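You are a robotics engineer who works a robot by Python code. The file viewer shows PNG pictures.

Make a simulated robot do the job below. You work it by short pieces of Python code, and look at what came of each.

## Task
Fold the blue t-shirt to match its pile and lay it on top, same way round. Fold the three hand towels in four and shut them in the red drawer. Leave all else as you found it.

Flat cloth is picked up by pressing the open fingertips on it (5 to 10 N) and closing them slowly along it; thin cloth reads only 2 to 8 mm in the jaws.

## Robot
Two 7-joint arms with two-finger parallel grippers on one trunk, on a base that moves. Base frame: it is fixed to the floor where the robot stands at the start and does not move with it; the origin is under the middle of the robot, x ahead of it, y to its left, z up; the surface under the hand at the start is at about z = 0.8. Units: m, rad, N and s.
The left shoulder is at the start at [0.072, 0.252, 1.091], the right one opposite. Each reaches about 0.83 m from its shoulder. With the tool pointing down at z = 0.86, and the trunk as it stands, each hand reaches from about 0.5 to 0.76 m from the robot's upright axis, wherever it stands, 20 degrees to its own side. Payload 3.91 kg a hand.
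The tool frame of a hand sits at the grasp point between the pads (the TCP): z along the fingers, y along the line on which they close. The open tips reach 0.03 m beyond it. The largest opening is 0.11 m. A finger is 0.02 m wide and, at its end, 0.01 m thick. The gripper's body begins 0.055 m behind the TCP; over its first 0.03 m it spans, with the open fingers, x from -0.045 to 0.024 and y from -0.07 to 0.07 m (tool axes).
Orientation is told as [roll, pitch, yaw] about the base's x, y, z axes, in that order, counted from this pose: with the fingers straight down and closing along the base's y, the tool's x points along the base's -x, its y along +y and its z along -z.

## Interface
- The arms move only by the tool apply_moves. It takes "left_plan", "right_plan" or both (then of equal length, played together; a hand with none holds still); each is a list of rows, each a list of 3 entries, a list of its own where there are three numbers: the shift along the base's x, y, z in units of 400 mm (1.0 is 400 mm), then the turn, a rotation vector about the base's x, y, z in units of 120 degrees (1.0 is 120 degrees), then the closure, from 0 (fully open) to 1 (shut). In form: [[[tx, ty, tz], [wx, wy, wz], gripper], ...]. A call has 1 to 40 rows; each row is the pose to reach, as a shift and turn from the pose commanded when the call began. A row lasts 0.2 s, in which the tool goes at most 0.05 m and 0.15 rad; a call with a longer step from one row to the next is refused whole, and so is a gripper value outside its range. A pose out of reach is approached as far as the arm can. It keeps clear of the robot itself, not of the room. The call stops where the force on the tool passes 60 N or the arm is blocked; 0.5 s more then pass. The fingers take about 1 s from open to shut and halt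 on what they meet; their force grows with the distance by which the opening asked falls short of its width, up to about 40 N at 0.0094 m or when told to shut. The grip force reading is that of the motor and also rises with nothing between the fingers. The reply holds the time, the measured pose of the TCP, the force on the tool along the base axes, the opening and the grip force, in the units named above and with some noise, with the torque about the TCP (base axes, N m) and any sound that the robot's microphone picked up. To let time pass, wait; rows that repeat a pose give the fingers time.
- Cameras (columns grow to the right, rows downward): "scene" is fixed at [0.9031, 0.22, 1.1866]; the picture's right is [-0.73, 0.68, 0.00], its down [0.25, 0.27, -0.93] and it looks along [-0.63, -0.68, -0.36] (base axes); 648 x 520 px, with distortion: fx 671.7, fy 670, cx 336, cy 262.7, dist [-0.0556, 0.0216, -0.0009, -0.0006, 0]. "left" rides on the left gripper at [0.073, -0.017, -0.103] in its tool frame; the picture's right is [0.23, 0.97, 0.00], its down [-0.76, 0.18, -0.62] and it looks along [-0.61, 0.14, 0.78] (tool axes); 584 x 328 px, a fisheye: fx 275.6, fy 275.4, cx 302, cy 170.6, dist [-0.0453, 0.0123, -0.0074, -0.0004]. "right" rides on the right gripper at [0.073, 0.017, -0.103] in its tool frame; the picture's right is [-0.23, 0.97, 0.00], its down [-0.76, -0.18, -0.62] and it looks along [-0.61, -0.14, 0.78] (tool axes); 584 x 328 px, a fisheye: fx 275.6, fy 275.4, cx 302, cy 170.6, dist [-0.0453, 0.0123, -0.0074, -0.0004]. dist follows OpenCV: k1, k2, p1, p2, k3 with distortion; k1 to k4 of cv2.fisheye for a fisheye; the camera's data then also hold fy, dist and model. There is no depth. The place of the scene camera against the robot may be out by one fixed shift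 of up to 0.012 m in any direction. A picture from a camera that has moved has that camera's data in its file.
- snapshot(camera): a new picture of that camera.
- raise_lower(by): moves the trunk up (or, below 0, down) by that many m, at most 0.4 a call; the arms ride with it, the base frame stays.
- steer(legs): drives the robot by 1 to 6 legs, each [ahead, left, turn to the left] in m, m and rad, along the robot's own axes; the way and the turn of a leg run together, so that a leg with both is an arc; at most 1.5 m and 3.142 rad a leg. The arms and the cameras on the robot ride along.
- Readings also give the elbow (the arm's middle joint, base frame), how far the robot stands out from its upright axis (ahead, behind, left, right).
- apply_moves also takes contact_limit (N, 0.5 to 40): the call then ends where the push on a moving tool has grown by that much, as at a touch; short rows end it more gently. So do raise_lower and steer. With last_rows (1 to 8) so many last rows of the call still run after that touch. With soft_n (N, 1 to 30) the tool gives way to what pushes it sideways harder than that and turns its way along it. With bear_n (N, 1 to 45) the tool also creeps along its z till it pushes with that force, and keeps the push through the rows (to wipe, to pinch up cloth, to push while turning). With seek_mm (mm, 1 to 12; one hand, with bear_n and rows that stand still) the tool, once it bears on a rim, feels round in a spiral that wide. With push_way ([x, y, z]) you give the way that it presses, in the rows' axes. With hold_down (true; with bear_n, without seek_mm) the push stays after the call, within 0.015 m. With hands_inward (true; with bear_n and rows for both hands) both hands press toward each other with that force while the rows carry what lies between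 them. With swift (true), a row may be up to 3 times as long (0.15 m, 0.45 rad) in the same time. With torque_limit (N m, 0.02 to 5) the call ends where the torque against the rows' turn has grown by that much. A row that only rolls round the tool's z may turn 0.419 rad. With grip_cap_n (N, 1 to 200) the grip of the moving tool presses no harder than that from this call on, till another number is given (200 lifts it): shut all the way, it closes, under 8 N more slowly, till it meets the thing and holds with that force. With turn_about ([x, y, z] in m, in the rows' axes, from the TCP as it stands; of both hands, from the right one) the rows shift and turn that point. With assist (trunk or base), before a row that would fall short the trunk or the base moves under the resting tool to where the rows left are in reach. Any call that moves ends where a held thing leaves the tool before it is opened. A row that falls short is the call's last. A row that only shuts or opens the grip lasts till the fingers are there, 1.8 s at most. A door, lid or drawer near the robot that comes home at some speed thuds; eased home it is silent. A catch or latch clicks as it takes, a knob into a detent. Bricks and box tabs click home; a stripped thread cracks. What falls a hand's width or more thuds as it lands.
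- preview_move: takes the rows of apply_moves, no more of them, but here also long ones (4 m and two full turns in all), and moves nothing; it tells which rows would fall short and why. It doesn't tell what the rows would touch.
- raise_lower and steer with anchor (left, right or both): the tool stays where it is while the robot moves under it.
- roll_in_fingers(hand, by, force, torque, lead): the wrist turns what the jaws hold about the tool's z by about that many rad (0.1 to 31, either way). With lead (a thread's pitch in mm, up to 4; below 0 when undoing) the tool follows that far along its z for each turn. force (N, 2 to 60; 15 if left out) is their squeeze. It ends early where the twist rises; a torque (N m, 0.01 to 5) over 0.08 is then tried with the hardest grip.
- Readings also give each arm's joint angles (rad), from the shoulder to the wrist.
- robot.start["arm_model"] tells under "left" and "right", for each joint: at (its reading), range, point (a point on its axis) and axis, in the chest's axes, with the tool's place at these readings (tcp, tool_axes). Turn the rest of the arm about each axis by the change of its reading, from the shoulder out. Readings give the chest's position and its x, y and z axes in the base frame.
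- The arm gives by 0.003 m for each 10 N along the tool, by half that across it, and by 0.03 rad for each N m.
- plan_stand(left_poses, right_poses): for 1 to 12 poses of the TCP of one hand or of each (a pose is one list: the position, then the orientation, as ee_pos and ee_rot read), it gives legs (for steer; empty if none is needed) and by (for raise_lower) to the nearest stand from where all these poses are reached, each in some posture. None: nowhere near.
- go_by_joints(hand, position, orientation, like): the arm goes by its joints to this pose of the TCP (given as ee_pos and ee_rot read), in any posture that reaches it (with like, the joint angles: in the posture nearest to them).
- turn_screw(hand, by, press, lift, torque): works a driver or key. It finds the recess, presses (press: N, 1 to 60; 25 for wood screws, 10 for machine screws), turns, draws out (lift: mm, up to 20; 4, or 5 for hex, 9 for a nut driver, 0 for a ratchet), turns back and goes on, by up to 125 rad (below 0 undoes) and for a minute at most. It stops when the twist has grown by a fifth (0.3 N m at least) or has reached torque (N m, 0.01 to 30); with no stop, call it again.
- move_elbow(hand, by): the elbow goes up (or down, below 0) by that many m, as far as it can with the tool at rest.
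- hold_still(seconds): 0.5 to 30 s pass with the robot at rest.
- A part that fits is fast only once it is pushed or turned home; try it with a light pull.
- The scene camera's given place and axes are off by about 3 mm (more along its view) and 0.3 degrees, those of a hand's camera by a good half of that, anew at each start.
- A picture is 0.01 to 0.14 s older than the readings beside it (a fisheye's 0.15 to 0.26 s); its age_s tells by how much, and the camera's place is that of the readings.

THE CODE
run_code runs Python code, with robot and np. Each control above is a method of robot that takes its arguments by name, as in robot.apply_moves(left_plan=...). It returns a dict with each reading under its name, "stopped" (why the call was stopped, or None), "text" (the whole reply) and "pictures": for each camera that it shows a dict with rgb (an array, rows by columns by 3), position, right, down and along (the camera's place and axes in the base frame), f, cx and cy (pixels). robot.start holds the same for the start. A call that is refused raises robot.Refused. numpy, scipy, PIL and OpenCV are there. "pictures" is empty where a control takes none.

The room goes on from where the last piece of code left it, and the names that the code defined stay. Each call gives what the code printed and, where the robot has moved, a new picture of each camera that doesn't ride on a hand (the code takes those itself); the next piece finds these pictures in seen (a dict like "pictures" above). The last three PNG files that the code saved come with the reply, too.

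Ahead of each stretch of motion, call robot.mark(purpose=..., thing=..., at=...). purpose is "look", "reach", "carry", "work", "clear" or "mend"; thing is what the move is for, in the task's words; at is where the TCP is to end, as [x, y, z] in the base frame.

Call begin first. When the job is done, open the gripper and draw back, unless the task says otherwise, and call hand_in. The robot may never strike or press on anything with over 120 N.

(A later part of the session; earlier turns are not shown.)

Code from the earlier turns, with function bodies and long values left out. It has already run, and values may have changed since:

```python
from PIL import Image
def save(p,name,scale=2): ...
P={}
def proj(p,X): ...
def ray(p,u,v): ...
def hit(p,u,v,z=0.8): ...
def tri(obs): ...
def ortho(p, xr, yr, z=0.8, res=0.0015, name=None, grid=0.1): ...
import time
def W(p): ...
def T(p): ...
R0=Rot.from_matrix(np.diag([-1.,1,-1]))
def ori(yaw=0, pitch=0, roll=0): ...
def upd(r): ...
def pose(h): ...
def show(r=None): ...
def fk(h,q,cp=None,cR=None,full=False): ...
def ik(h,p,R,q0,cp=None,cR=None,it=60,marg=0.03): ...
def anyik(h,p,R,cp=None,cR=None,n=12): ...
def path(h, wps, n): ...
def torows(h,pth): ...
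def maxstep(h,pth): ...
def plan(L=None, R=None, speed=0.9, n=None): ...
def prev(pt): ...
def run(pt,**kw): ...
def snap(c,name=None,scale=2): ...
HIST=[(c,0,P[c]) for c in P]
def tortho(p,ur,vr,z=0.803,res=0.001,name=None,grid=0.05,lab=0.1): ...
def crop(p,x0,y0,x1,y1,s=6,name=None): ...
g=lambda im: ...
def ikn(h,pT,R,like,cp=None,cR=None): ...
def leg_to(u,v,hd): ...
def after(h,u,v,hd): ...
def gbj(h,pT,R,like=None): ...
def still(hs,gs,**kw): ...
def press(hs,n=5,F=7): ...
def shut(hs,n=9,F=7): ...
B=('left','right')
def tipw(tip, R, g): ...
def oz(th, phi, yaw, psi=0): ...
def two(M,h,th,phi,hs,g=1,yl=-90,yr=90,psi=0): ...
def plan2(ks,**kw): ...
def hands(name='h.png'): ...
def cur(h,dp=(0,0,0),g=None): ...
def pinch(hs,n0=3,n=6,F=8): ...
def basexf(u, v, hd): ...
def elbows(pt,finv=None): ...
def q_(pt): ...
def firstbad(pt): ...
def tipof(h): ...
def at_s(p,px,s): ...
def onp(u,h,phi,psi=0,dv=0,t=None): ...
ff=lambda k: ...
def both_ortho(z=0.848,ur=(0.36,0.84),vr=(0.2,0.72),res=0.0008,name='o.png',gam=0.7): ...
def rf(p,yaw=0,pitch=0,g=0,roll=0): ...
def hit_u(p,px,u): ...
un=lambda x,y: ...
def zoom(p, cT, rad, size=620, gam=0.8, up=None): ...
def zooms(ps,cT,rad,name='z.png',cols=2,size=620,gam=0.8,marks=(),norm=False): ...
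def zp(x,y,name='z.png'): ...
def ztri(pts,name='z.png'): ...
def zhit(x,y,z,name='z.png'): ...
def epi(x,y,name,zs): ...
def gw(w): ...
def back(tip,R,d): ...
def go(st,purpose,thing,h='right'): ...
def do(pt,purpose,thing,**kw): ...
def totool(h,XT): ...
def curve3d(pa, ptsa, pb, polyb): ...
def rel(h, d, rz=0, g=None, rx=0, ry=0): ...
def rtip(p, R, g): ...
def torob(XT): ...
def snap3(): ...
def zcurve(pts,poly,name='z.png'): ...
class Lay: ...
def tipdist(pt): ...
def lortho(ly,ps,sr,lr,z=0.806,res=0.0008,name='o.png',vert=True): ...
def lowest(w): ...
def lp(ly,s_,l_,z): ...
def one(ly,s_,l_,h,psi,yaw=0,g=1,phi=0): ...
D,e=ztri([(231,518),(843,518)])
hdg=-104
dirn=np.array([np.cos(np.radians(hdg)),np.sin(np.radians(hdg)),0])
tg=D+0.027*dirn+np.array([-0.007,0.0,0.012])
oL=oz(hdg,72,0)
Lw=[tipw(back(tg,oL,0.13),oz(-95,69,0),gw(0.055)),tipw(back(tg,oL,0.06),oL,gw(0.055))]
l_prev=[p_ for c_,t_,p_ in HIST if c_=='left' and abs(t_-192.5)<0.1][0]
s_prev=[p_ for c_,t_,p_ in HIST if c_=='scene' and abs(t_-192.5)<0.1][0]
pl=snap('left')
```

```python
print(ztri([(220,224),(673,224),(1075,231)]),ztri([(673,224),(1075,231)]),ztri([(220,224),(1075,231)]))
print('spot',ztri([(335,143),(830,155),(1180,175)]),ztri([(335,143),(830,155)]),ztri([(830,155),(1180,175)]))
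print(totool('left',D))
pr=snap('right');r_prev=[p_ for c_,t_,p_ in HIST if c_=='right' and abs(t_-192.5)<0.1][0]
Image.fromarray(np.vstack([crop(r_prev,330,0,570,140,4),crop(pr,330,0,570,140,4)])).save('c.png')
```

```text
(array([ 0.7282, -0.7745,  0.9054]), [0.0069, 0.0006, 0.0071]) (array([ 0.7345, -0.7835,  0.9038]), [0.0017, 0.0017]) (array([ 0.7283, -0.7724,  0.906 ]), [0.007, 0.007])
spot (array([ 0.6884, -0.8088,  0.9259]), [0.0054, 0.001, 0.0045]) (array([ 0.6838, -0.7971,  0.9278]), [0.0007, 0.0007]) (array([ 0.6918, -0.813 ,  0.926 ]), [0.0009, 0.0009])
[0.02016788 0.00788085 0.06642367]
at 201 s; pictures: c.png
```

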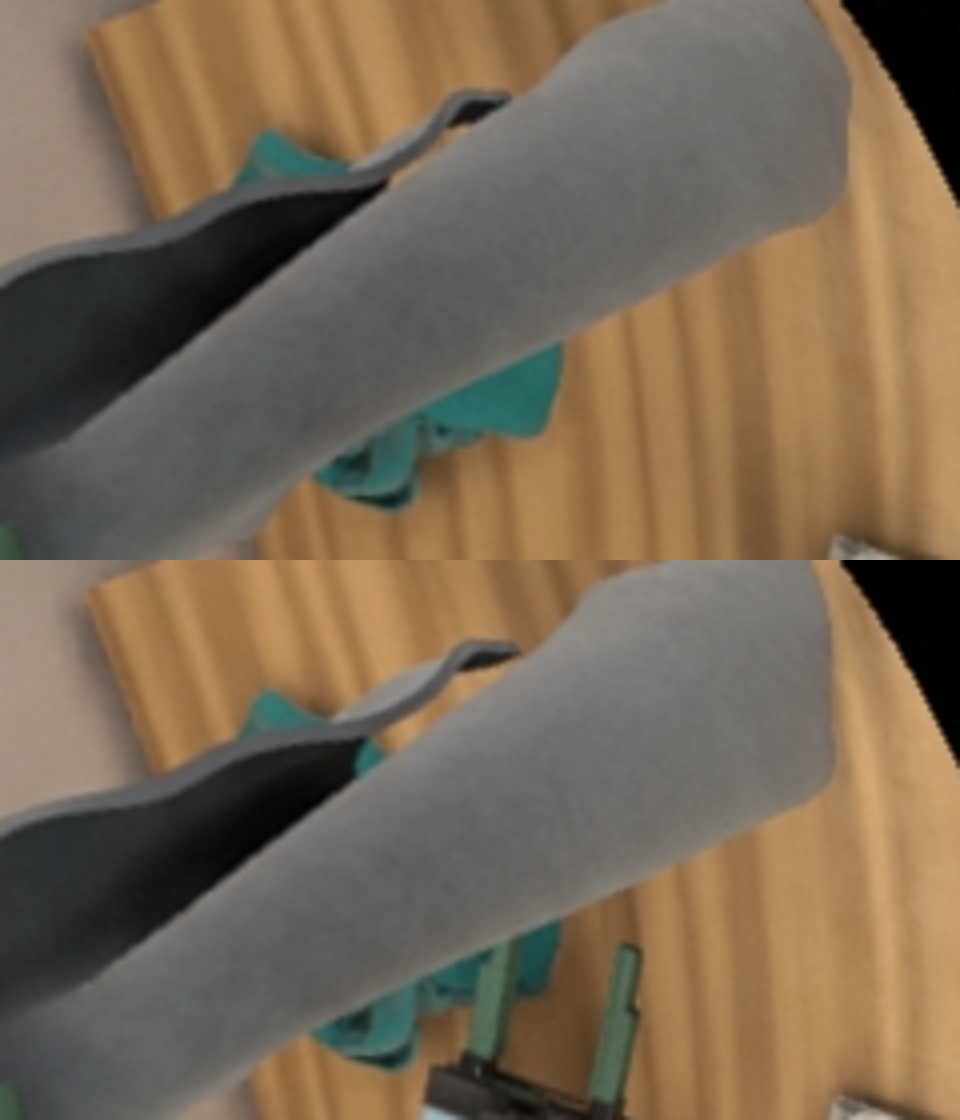

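```python
tg=np.array([0.717,-0.799,0.917]);oL=oz(-110,72,0)
do(plan(L=[tipw(back(tg,oL,0.04),oL,gw(0.06)),tipw(tg,oL,gw(0.05))],n=[2,3]),'reach','grey hand towel')
sc,pl,pr=snap3();hands()
```

```text
NOT RUN ['left rows 3-5/5 the arm is stretched tcp [ 0.74 -0.75  0.93] wrist [ 0.8  -0.58  0.99] short 0.014']
at 201 s; pictures: scene, h.png
```

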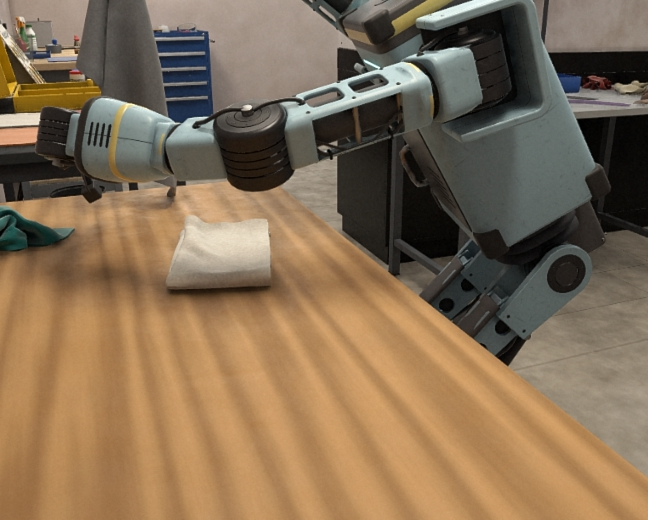

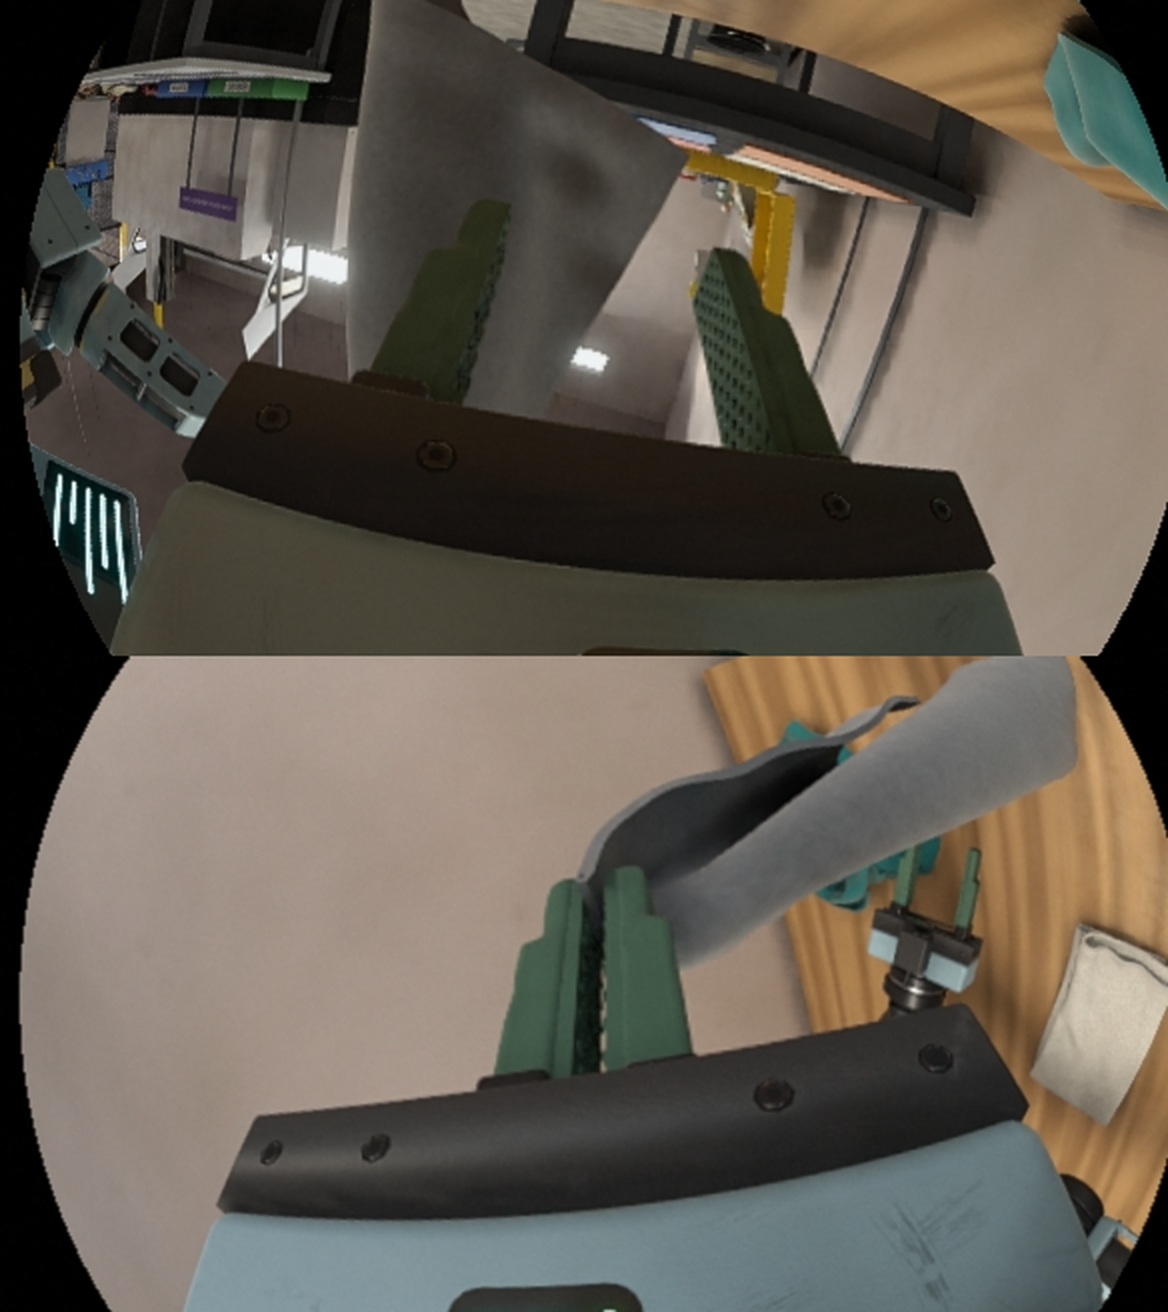

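```python
tg=np.array([0.718,-0.800,0.917]);oL=oz(-103,72,0)
do(plan(L=[tipw(back(tg,oL,0.04),oL,gw(0.062)),tipw(tg,oL,gw(0.056))],n=[2,3]),'reach','grey hand towel')
sc,pl,pr=snap3();hands()
```

```text
left joints allow a turn about the tool's z of : [1.571, -4.538]
left T [ 0.725  -0.7725  0.9267] rpy [  -0.5  -71.9 -102.5] F [-0.1 -0.1 -0.6] w 0.0559 gf 0.2 q [ 1.8   0.11 -1.18  0.65  2.33 -1.07 -1.42]
right T [ 0.6131 -0.852   1.3707] rpy [-52.    0.2  75.1] F [-0.   0.3 -1.1] w 0.0039 gf 40.9 q [ 2.74  0.39 -1.27  1.26  1.27 -1.68 -0.75]
base T [ 0.075 -0.555] hd -14.8 chest [ 0.129 -0.571  1.104] t 202.5
at 202 s; pictures: scene, h.png
```

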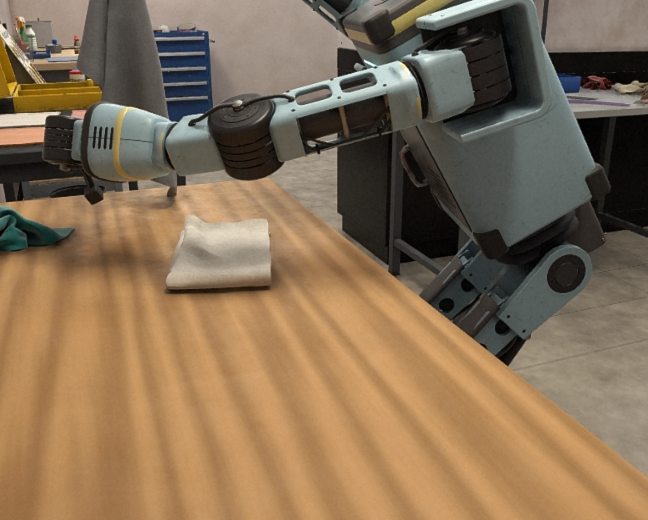

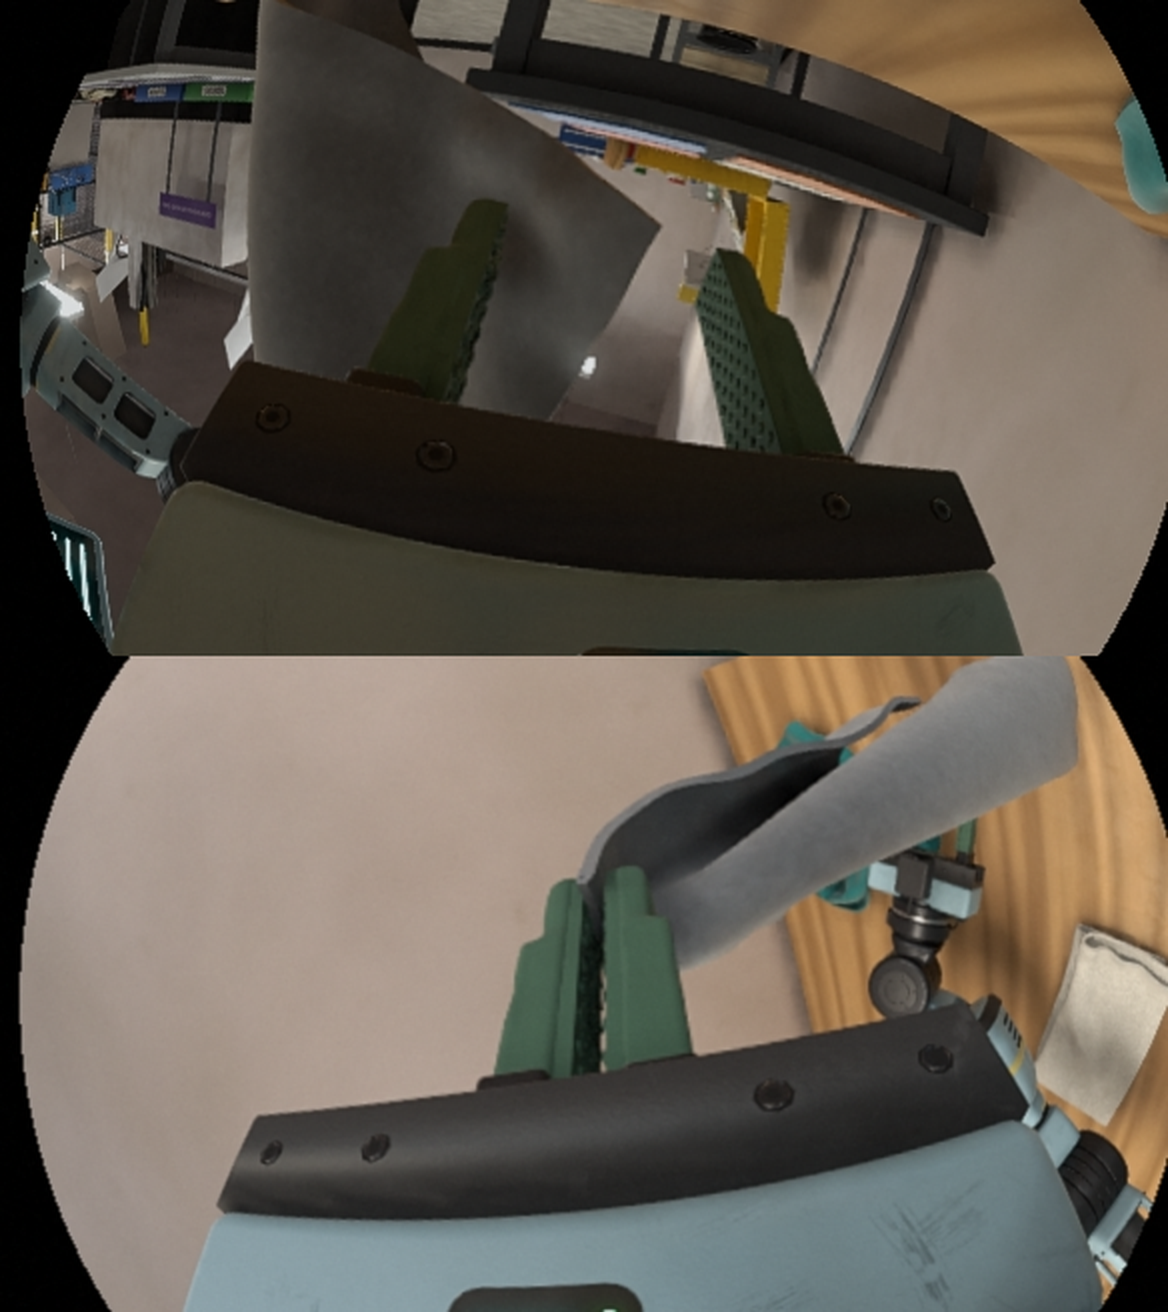

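```python
lp_=[p_ for c_,t_,p_ in HIST if c_=='left' and abs(t_-200.0)<0.1][-1]
X,e=tri([(lp_,343.5,76.5),(pl,330.5,113)]);print(T(X).round(4),e,totool('left',T(X)).round(4))
X,e=tri([(lp_,286,88),(pl,262,113)]);print(T(X).round(4),e,totool('left',T(X)).round(4))
```

```text
[ 0.7342 -0.7844  0.9055] [0.0007, 0.0007] [0.0171 0.0117 0.0156]
[ 0.677  -0.8701  0.9283] [0.0001, 0.0001] [-0.0344 -0.0248  0.1002]
at 202 s; pictures: none, as the robot has not moved
```

```python
do(plan(L=[rel('left',[0,0.003,0.008],0,gw(0.04))],n=[2]),'reach','grey hand towel')
still(('left',),{'left':[1,1]})
hands()
print(tipof('left'),tipof('right'),np.linalg.norm(tipof('left')-tipof('right')))
```

```text
left joints allow a turn about the tool's z of : [1.571, -4.538]
left T [ 0.7262 -0.7802  0.9246] rpy [  -0.6  -72.  -102.4] F [-0.2 -0.1 -0.5] w 0.0398 gf 0.1 q [ 1.81  0.07 -1.17  0.59  2.33 -1.08 -1.44]
right T [ 0.613  -0.8524  1.3706] rpy [-52.    0.2  75. ] F [-0.1  0.2 -1.1] w 0.0039 gf 40.3 q [ 2.74  0.39 -1.27  1.26  1.27 -1.68 -0.75]
base T [ 0.075 -0.555] hd -14.8 chest [ 0.129 -0.571  1.104] t 203.1
   left_mean force : [-0.13, -0.02, -0.63]
   right_mean force : [0.11, 0.22, -1.09]
   left joints allow a turn about the tool's z of : [1.571, -4.538]
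left T [ 0.7262 -0.7802  0.9247] rpy [  -0.6  -72.  -102.4] F [-0.2 -0.1 -0.6] w 0.0025 gf 39.9 q [ 1.81  0.07 -1.17  0.59  2.33 -1.08 -1.44]
right T [ 0.613  -0.8522  1.3706] rpy [-52.    0.2  75.1] F [-0.   0.1 -1.1] w 0.0039 gf 40.4 q [ 2.74  0.39 -1.27  1.26  1.27 -1.68 -0.75]
base T [ 0.075 -0.555] hd -14.8 chest [ 0.129 -0.571  1.104] t 204.1
[ 0.71977625 -0.80797326  0.91544031] [ 0.63585964 -0.85830405  1.35211674] 0.4475058554612972
at 204 s; pictures: scene, h.png
```

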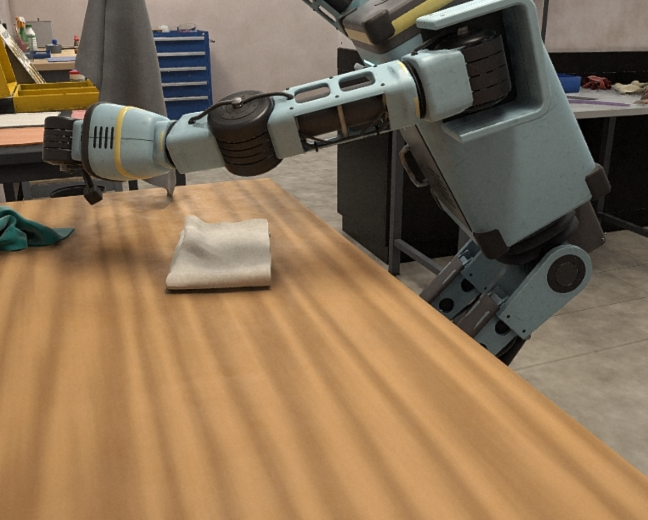

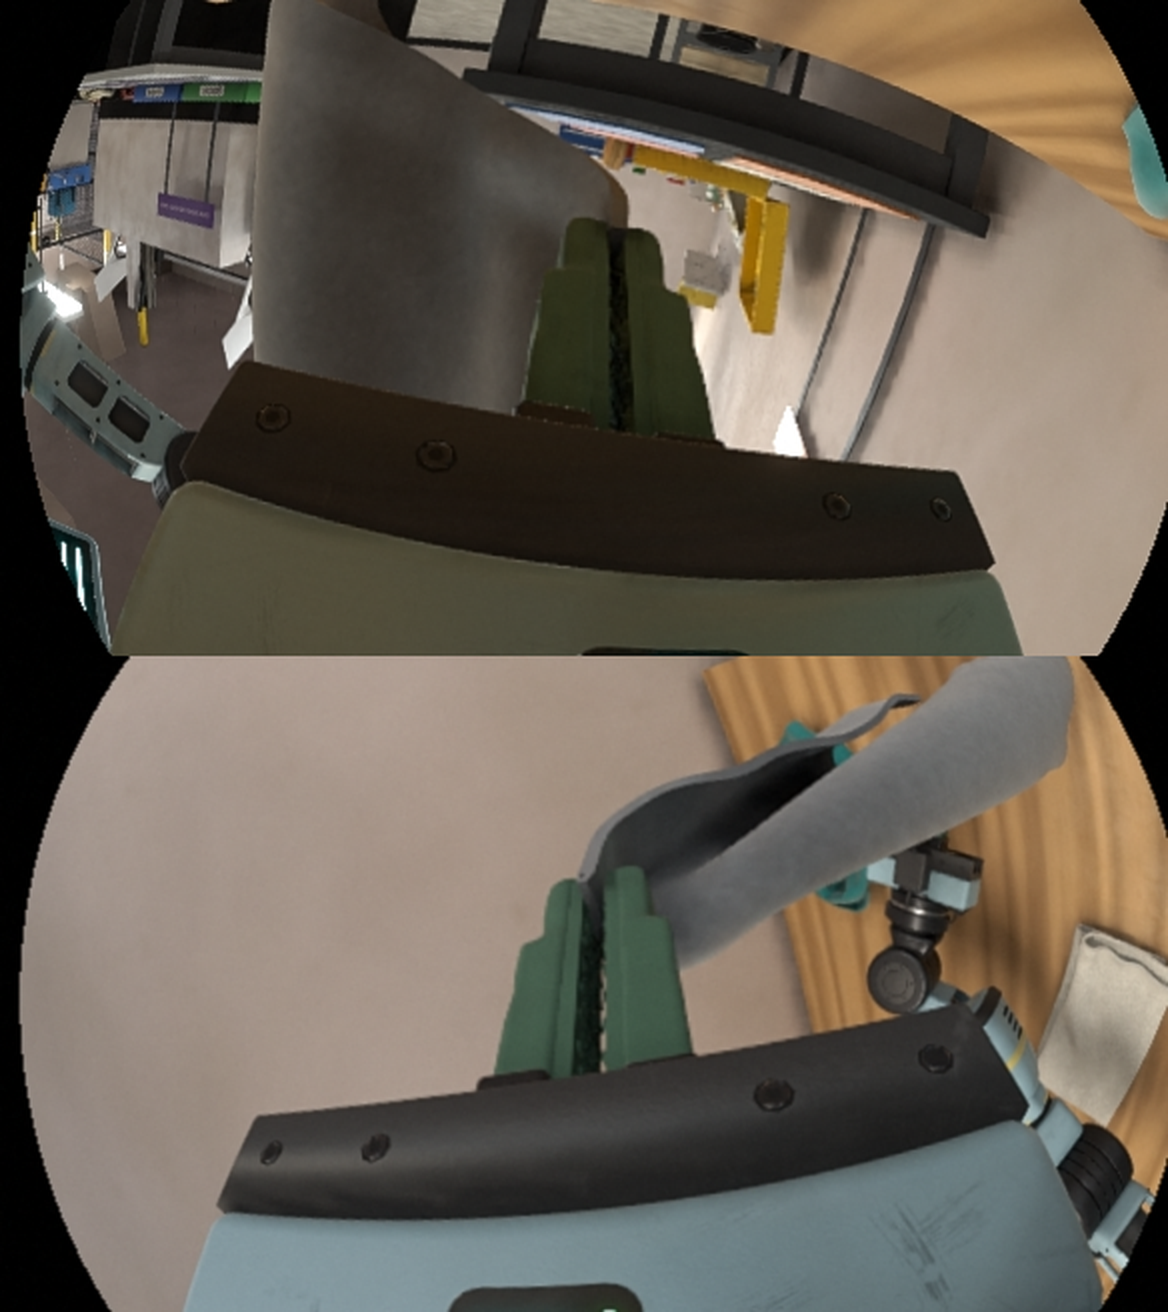

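```python
print(torob(tipof('left')),torob(tipof('right')))
ly=Lay((0.43,-0.05),0,0.2245,yr=90,psl=0,psr=10)
for st in[(-0.06,-0.22,0),(-0.05,-0.20,-3),(-0.04,-0.17,-5),(-0.05,-0.25,3)]:
    f,finv=basexf(*st);ff=lambda k:(f(k[0]),f(k[1]))
    sp=[(rtip([0.62,0.06,1.01],oz(2,8,-90,-52),1),rtip([0.62,-0.17,1.365],oz(0,52,90,0),1)),
        (rtip([0.53,0.24,1.11],oz(0,15,-90,-25),1),rtip([0.56,-0.14,1.29],oz(0,40,90,5),1)),
        ff(ly.k(-0.06,0.335,(22,18)))]
    z1=[ly.k(-0.055,0.275,(22,18)),ly.k(0.0,0.235,24),ly.k(0.08,0.20,28),ly.k(0.145,0.15,30)]
    z2=[ly.k(0.05,0.08,28),ly.k(-0.01,0.02,25)]
    print(st,firstbad(plan2(sp+[ff(k) for k in z1+z2])),tipdist(plan2(sp)).max())
    print('   ',firstbad(plan(L=[sp[0][0],sp[1][0],sp[2][0]]+[f(w) for w in [one(ly,0.04,0.22,0.05,-10),one(ly,0.04,0.0,0.175,14),one(ly,0.04,-0.21,0.03,38)]],R=[sp[0][1],sp[1][1]]+[rtip([0.5,-0.4,1.0],oz(0,0,30),0)]*4)))
```

```text
[ 0.68754791 -0.07968821  0.91544031] [ 0.61926637 -0.14977971  1.35211674]
(-0.06, -0.22, 0) ["right rows 14-19/28 the arm would meet the robot's bod tcp [ 0.48 -0.74  1.22] wrist [ 0.4  -0.75  1.39] short 0.011"] 0.449
    ["left rows 39-40/40 the arm would meet the robot's bod tcp [ 0.58 -0.72  0.89] wrist [ 0.55 -0.82  1.05] short 0.021"]
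(-0.05, -0.2, -3) ["right rows 14-20/28 the arm would meet the robot's bod tcp [ 0.48 -0.74  1.22] wrist [ 0.4  -0.75  1.39] short 0.014"] 0.449
    ["left rows 39-40/40 the arm would meet the robot's bod tcp [ 0.57 -0.71  0.89] wrist [ 0.55 -0.82  1.05] short 0.011"]
(-0.04, -0.17, -5) ["right rows 15-20/30 the arm would meet the robot's bod tcp [ 0.47 -0.75  1.22] wrist [ 0.39 -0.76  1.39] short 0.005"] 0.449
    ["left rows 39-40/40 the arm would meet the robot's bod tcp [ 0.56 -0.72  0.89] wrist [ 0.55 -0.83  1.05] short 0.021"]
(-0.05, -0.25, 3) ["right rows 14-21/28 the arm would meet the robot's bod tcp [ 0.48 -0.73  1.22] wrist [ 0.39 -0.74  1.39] short 0.028"] 0.449
    ["left rows 39-40/40 the arm would meet the robot's bod tcp [ 0.57 -0.71  0.89] wrist [ 0.54 -0.82  1.05] short 0.011"]
at 206 s; pictures: scene
```

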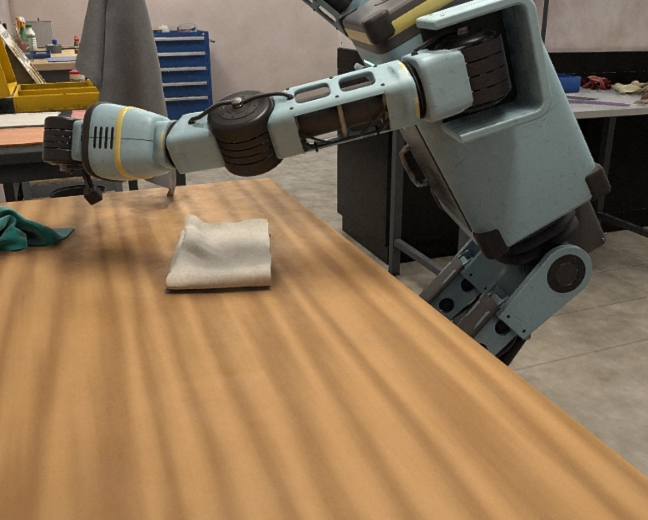

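```python
import dis
snap3()
print(P.keys())
hands()
save(P['scene'],'s.png',2)
for h in B: print(h, tipof(h), torob(tipof(h)))
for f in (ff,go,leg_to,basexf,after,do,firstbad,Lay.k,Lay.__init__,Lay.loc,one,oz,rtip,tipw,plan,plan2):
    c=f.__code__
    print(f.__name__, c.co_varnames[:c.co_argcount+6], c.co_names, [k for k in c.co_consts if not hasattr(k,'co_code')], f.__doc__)
print(ly.__dict__)
print('sp' in globals() and type(sp))
```

```text
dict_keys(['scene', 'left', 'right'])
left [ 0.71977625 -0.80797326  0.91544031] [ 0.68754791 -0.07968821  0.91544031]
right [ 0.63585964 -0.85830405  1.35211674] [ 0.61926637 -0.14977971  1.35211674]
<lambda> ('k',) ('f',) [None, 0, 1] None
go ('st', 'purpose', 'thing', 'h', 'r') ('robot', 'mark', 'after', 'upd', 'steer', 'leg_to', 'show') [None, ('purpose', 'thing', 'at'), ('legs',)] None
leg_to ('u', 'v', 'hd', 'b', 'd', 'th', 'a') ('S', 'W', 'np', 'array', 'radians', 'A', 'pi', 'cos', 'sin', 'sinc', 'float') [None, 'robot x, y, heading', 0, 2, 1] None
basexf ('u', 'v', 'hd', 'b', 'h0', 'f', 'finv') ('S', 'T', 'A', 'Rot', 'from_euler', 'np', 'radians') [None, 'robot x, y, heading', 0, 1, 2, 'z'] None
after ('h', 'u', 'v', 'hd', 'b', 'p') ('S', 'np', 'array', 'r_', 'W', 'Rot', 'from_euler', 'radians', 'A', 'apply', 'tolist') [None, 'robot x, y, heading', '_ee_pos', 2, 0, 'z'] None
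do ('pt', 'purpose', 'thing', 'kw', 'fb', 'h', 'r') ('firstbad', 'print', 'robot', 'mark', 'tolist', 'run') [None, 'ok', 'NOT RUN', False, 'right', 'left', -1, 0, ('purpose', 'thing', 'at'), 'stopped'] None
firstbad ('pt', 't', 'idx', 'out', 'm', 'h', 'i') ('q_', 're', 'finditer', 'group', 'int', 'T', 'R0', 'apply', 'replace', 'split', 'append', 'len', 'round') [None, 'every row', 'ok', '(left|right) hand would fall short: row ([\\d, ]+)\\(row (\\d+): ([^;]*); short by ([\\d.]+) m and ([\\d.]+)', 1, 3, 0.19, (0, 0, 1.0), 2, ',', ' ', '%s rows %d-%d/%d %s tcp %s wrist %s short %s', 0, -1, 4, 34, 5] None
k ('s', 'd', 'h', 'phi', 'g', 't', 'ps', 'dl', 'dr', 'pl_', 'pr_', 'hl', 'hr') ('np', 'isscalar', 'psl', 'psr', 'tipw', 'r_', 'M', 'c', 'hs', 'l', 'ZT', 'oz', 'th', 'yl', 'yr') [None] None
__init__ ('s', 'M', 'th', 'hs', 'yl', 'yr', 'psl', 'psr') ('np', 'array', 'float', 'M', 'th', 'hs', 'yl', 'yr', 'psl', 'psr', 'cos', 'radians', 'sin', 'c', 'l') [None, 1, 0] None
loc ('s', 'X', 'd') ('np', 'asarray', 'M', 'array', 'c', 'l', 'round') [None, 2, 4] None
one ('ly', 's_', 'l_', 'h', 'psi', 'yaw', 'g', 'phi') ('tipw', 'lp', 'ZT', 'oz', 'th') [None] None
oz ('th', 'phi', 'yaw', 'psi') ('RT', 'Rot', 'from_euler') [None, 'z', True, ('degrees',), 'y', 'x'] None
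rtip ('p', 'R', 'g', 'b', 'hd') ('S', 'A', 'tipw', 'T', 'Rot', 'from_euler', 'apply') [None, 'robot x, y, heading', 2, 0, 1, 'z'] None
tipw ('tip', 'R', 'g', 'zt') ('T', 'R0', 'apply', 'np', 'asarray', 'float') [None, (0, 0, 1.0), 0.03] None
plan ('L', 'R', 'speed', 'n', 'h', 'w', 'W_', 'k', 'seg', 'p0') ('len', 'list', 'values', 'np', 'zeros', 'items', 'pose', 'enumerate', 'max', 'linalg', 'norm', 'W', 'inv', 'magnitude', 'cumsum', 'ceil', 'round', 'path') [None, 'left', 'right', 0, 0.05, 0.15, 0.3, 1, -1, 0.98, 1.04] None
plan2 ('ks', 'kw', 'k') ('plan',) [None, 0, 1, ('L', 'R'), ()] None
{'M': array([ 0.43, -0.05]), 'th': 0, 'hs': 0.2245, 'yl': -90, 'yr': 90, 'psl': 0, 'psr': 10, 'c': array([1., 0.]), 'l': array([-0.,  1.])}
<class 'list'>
at 206 s; pictures: h.png, s.png
```

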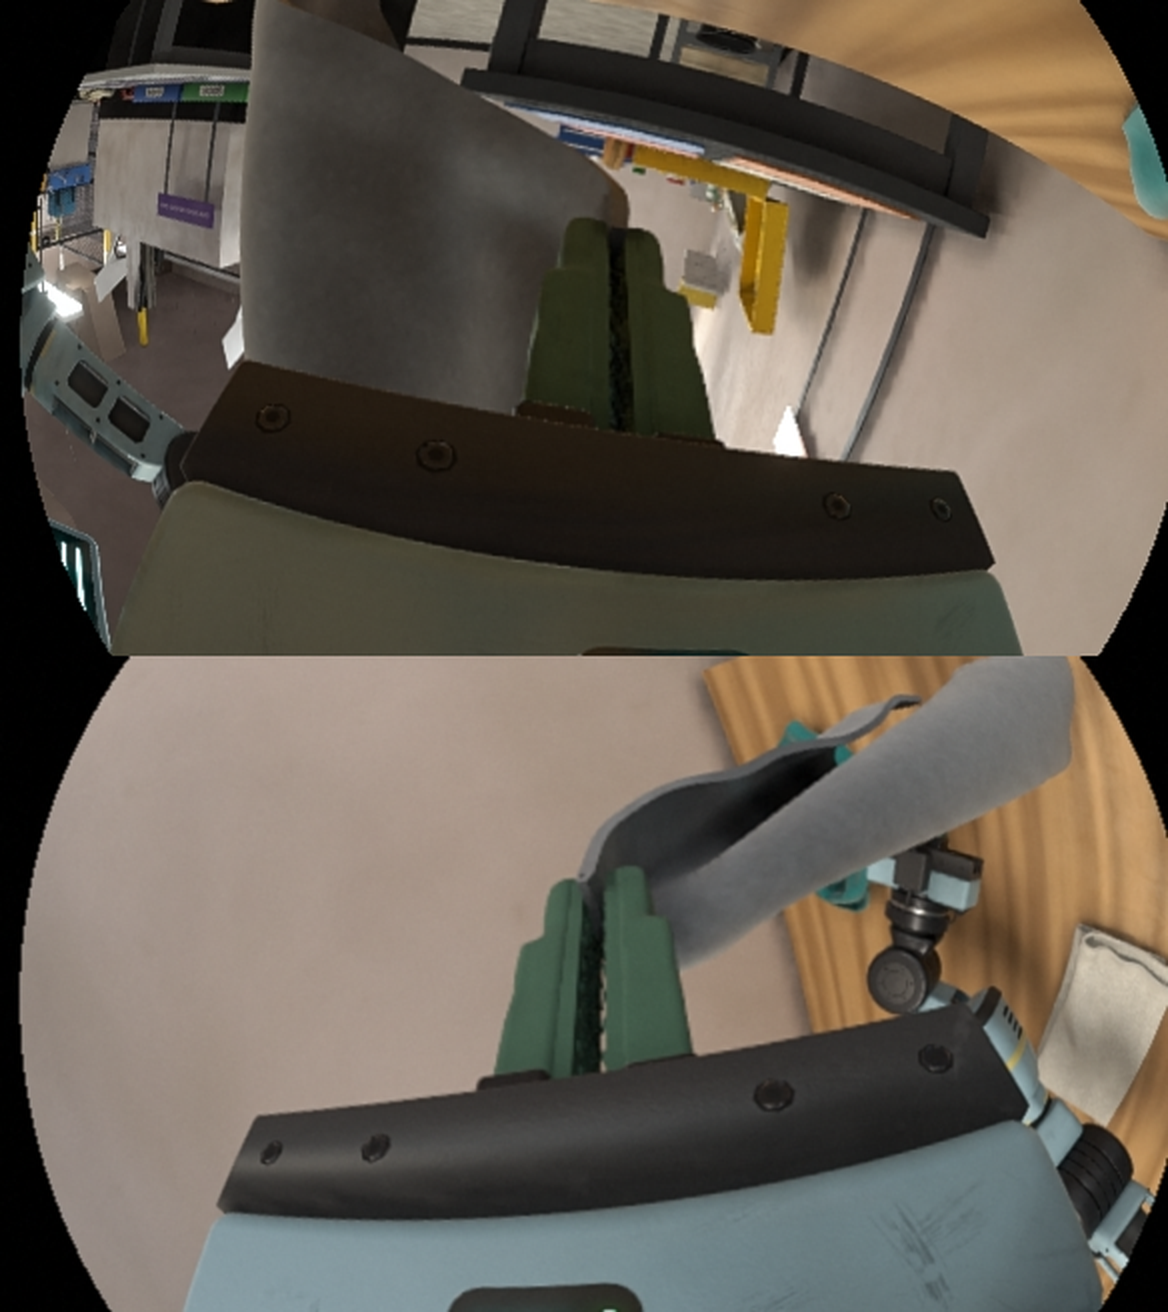

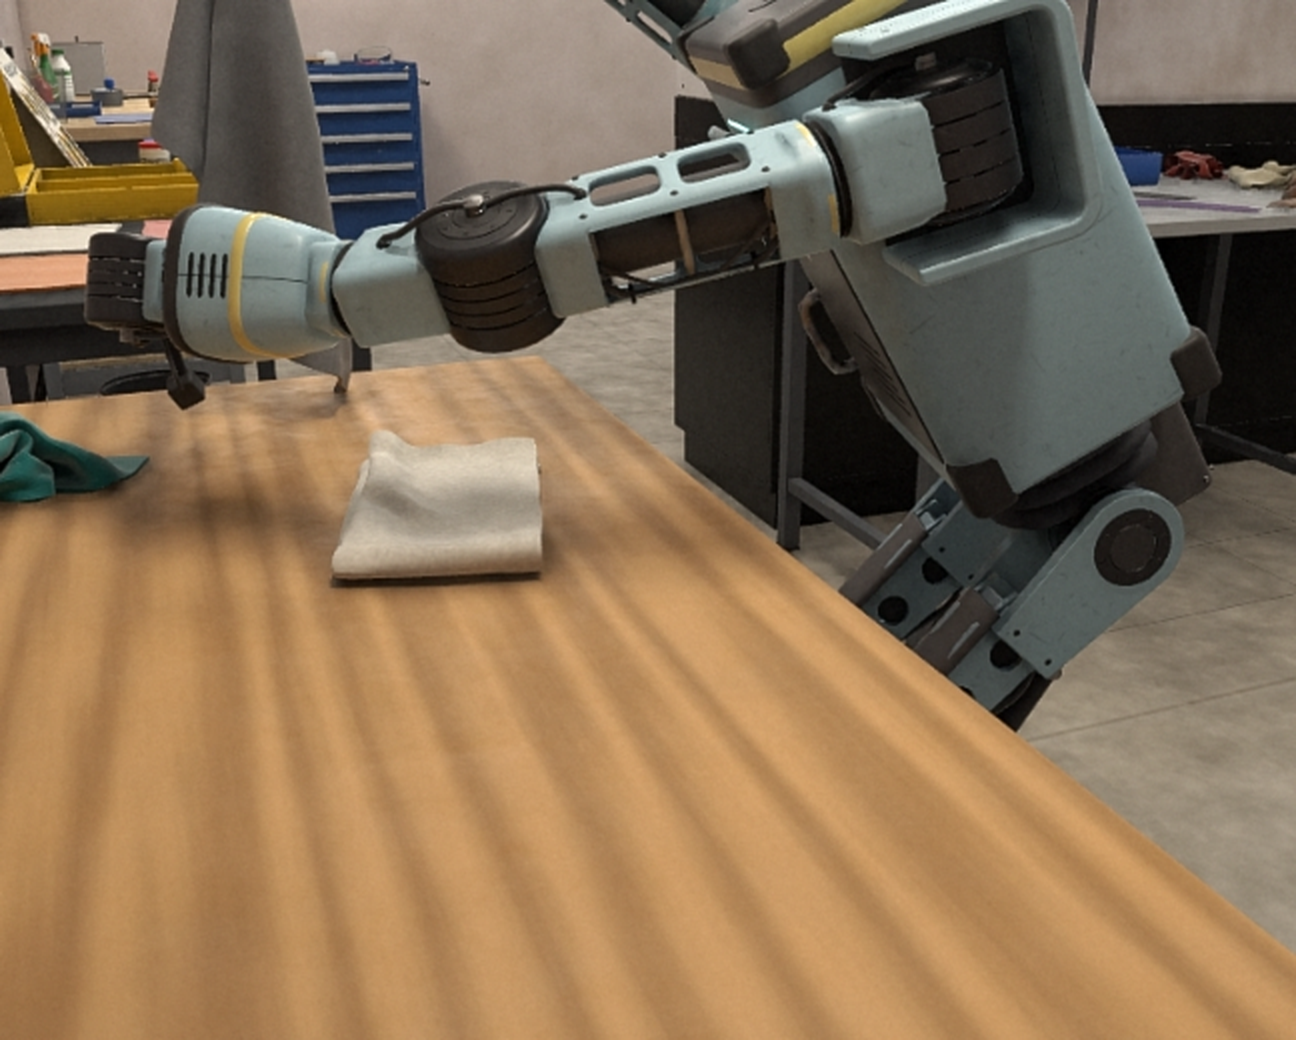

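```python
print(sp)
def lay_keys(ly):
    return [ly.k(-0.055,0.275,22),ly.k(0,0.235,24),ly.k(0.08,0.20,28),ly.k(0.145,0.15,30),ly.k(0.115,0.125,30),ly.k(0.05,0.08,30),ly.k(-0.01,0.025,28)]
for st in [(-0.07,-0.08,0),(-0.05,-0.10,0),(-0.08,-0.13,0),(-0.03,-0.07,0)]:
    f,finv=basexf(*st)
    sp=[(rtip([0.62,0.06,1.01],oz(2,8,-90,-52),1),rtip([0.62,-0.17,1.365],oz(0,52,90,0),1)),
        (rtip([0.53,0.24,1.11],oz(0,15,-90,-25),1),rtip([0.56,-0.14,1.29],oz(0,40,90,5),1)),
        ff(ly.k(-0.06,0.335,20))]
    pt=plan2(sp)
    print(st,'spread',firstbad(pt),np.round(tipdist(pt),3))
    pt=plan2(sp+[ff(k) for k in lay_keys(ly)],n=40)
    try: print('   lay',firstbad(pt))
    except Exception as e: print(e)
```

```text
[((array([ 0.69286845, -0.63204448,  1.0282901 ]), Rotation.from_matrix(array([[-0.43279941,  0.82390295,  0.36588058],
                            [-0.4513881 , -0.54937671,  0.70316002],
                            [ 0.78034189,  0.1391731 ,  0.6096699 ]])), 1), (array([ 0.60854886, -0.87200434,  1.38346984]), Rotation.from_matrix(array([[ 5.83474178e-01, -4.99998195e-01, -6.39968506e-01],
                            [ 8.12131691e-01,  3.59222573e-01,  4.59783926e-01],
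                            [ 1.11022302e-16, -7.88010754e-01,  6.15661475e-01]])), 1)), ((array([ 0.64552331, -0.44459689,  1.13626278]), Rotation.from_matrix(array([[-0.6176395 ,  0.78445898,  0.05608534],
                            [-0.6722199 , -0.56359278,  0.48008706],
                            [ 0.40821789,  0.25881905,  0.8754261 ]])), 1), (array([ 0.56181466, -0.83133632,  1.31289388]), Rotation.from_matrix(array([[ 0.53575613, -0.62212897, -0.57089484],
                            [ 0.84172904,  0.44696715,  0.30284085],
                            [ 0.06676517, -0.64278761,  0.76312941]])), 1)), ((array([ 0.59431275, -0.27608563,  1.16681552]), Rotation.from_matrix(array([[-6.25178235e-01,  7.23650322e-01, -2.92373709e-01],
                            [-7.80482014e-01, -5.79655166e-01,  2.34195889e-01],
                            [ 5.55111512e-17,  3.74606593e-01,  9.27183855e-01]])), 1), (array([ 0.4575064 , -0.70920765,  1.16709823]), Rotation.from_matrix(array([[ 0.57379952, -0.74228251, -0.34607917],
                            [ 0.80217195,  0.59457983,  0.05472642],
                            [ 0.16514923, -0.30901699,  0.93660783]])), 1))]
(-0.07, -0.08, 0) spread ok [0.439 0.431 0.426 0.423 0.423 0.422 0.42  0.418 0.418 0.419 0.422 0.425
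 0.429 0.434 0.441 0.449]
Traceback (most recent call last):
  File "code95", line 11, in <module>
    pt=plan2(sp+[ff(k) for k in lay_keys(ly)],n=40)
  File "code15", line 11, in plan2
    def plan2(ks,**kw): return plan(L=[k[0] for k in ks],R=[k[1] for k in ks],**kw)
                               ~~~~^^^^^^^^^^^^^^^^^^^^^^^^^^^^^^^^^^^^^^^^^^^^^^^^
  File "code4", line 98, in plan
    else: pt={h:path(h,w,np.cumsum(n)) for h,w in W_.items()}
                ~~~~^^^^^^^^^^^^^^^^^^
  File "code4", line 72, in path
    rr=Slerp(ts,Rot.concatenate(rs))(tt); gg=np.interp(tt,ts,gs)
       ~~~~~^^^^^^^^^^^^^^^^^^^^^^^^
ValueError: Expected number of rotations to be equal to number of timestamps given, got 11 rotations and 2 timestamps.
at 206 s; pictures: scene
```

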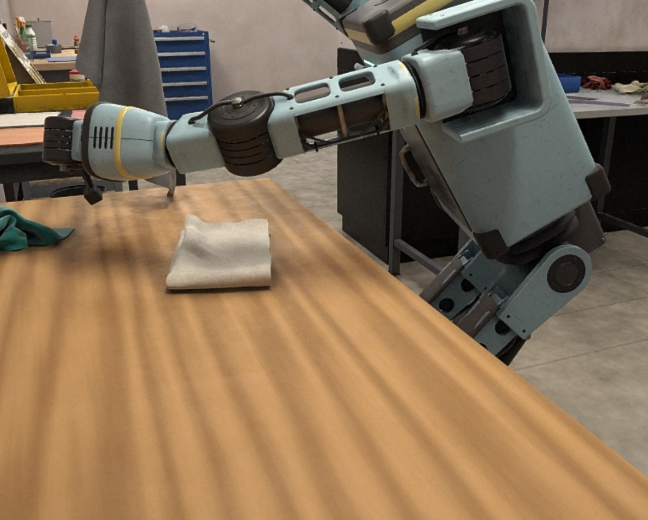

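```python
for st in [(-0.07,-0.08,0),(-0.05,-0.10,0),(-0.08,-0.13,0),(-0.03,-0.07,0)]:
    f,finv=basexf(*st)
    sp=[(rtip([0.62,0.06,1.01],oz(2,8,-90,-52),1),rtip([0.62,-0.17,1.365],oz(0,52,90,0),1)),
        (rtip([0.53,0.24,1.11],oz(0,15,-90,-25),1),rtip([0.56,-0.14,1.29],oz(0,40,90,5),1)),
        ff(ly.k(-0.06,0.335,20))]
    pt=plan2(sp)
    print(st,'spread',firstbad(pt),np.round(tipdist(pt),3))
    pt=plan2(sp+[ff(k) for k in lay_keys(ly)],speed=1.0)
    print(len(pt['left']))
    try: print('   lay',firstbad(pt))
    except Exception as e: print(e)
```

```text
(-0.07, -0.08, 0) spread ok [0.439 0.431 0.426 0.423 0.423 0.422 0.42  0.418 0.418 0.419 0.422 0.425
 0.429 0.434 0.441 0.449]
27
   lay ok
(-0.05, -0.1, 0) spread ok [0.439 0.431 0.426 0.423 0.423 0.422 0.419 0.417 0.417 0.419 0.423 0.426
 0.43  0.436 0.442 0.449]
28
   lay ok
(-0.08, -0.13, 0) spread ok [0.438 0.431 0.425 0.423 0.423 0.422 0.419 0.417 0.417 0.42  0.424 0.428
 0.433 0.44  0.449]
26
   lay ok
(-0.03, -0.07, 0) spread ok [0.439 0.432 0.426 0.423 0.423 0.422 0.42  0.418 0.417 0.419 0.422 0.425
 0.428 0.433 0.438 0.444 0.449]
29
   lay ok
at 206 s; pictures: scene
```

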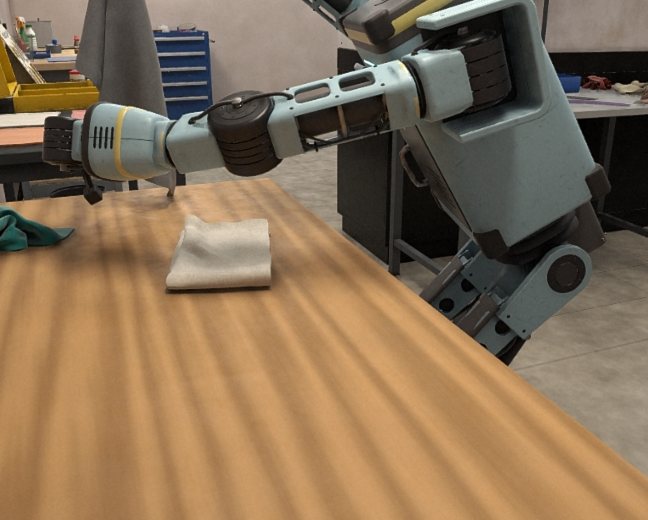

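```python
st=(-0.08,-0.125,0)
f,finv=basexf(*st)
c=lowest.__code__; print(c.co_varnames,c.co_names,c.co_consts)
sp=[(rtip([0.62,0.06,1.02],oz(2,8,-90,-52),1),rtip([0.62,-0.17,1.375],oz(0,52,90,0),1)),
    (rtip([0.55,0.24,1.125],oz(0,15,-90,-25),1),rtip([0.57,-0.14,1.305],oz(0,40,90,5),1)),
    ff(ly.k(-0.055,0.345,22))]
pt=plan2(sp,speed=0.7)
print(firstbad(pt),np.round(tipdist(pt),3))
try: print(lowest(pt))
except Exception as e: print('e',e)
print(pt['left'][0])
```

```text
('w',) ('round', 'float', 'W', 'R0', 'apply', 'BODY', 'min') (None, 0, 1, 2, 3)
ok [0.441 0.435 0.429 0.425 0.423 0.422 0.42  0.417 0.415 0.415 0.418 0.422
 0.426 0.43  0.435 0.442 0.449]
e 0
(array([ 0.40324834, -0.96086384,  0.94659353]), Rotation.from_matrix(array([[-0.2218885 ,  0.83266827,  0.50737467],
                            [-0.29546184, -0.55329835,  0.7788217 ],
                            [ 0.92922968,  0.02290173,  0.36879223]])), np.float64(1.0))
at 206 s; pictures: scene
```

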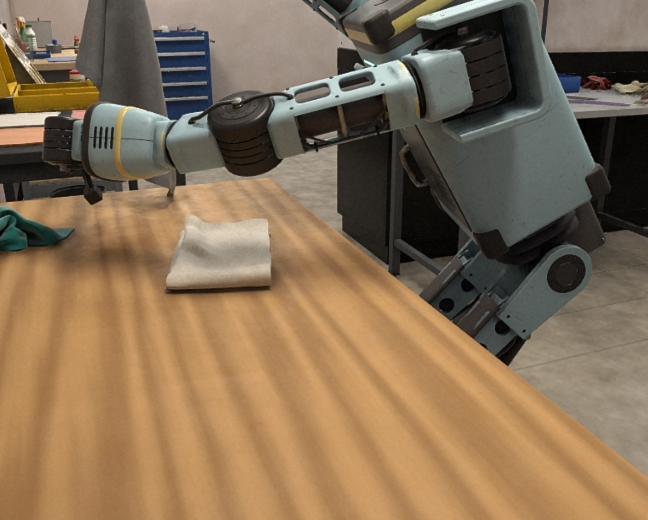

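```python
def tipT(row):
    p,R,g=row
    return T(p+0.03*(R*R0).apply([0,0,1.0])) if False else T(np.asarray(p)+0.03*R.apply(R0.apply([0,0,1.0])))
print(tipT(pt['left'][0]),tipof('left'))
def freecorner(pt,d1=0.285,d2=0.55):
    out=[]
    for a,b in zip(pt['left'],pt['right']):
        a=tipT(a);b=tipT(b)
        if a[2]>b[2]: a,b=b,a
        c=a-[0,0,d1]
        if np.linalg.norm(c-b)>d2:
            e=np.r_[(b-a)[:2],0]; e/=np.linalg.norm(e)
            for t in np.radians(np.arange(0,180,1)):
                c=a+d1*(np.sin(t)*e-np.cos(t)*np.array([0,0,1]))
                if np.linalg.norm(c-b)<=d2: break
        out.append(np.round(c,3))
    return np.array(out)
print(freecorner(pt))
```

```text
[ 0.71360835 -0.78104664  0.93552976] [ 0.71977625 -0.80797326  0.91544031]
[[ 0.535 -0.978  0.833]
 [ 0.574 -0.974  0.835]
 [ 0.602 -0.951  0.832]
 [ 0.621 -0.915  0.826]
 [ 0.632 -0.879  0.829]
 [ 0.64  -0.835  0.829]
 [ 0.646 -0.782  0.828]
 [ 0.65  -0.725  0.831]
 [ 0.653 -0.666  0.836]
 [ 0.656 -0.608  0.84 ]
 [ 0.655 -0.561  0.847]
 [ 0.652 -0.524  0.851]
 [ 0.645 -0.489  0.854]
 [ 0.636 -0.452  0.857]
 [ 0.625 -0.418  0.86 ]
 [ 0.611 -0.391  0.863]
 [ 0.592 -0.382  0.864]]
at 206 s; pictures: none, as the robot has not moved
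```

```python
sp=[(rtip([0.61,0.06,1.04],oz(2,8,-90,-52),1),rtip([0.61,-0.17,1.395],oz(0,55,90,0),1)),
    (rtip([0.55,0.23,1.145],oz(0,17,-90,-25),1),rtip([0.57,-0.15,1.325],oz(0,42,90,5),1)),
    ff(ly.k(-0.055,0.345,22))]
pt=plan2(sp,speed=0.7)
print(firstbad(pt),np.round(tipdist(pt),3)); print(freecorner(pt)[:,2])
if firstbad(pt)=='ok' and max(tipdist(pt))<0.4495:
    do(pt,'work','grey hand towel: spread it between the hands')
    hands()
```

```text
ok [0.443 0.438 0.433 0.429 0.425 0.423 0.42  0.415 0.411 0.411 0.414 0.42
 0.426 0.431 0.436 0.44  0.444 0.449]
[0.84  0.847 0.846 0.845 0.844 0.848 0.847 0.848 0.852 0.86  0.867 0.87
 0.868 0.867 0.865 0.864 0.864 0.864]
   left joints allow a turn about the tool's z of : [2.443, -3.491]
   right joints allow a turn about the tool's z of : [3.316, -2.618]
left T [ 0.5802 -0.3795  1.1759] rpy [  21.9    0.  -104.6] F [-0.2 -0.5 -0.3] w 0.0025 gf 40.1 q [ 2.72  1.06 -1.47  1.99  1.81 -1.81 -0.6 ]
right T [ 0.4648 -0.8188  1.1764] rpy [-22.8  -9.4  79.3] F [ 0.6  0.1 -0.8] w 0.0039 gf 39.2 q [ 2.46  0.72 -1.14  1.99  1.77 -1.78 -0.27]
base T [ 0.075 -0.555] hd -14.8 chest [ 0.129 -0.571  1.104] t 209.9
at 210 s; pictures: scene, h.png
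```

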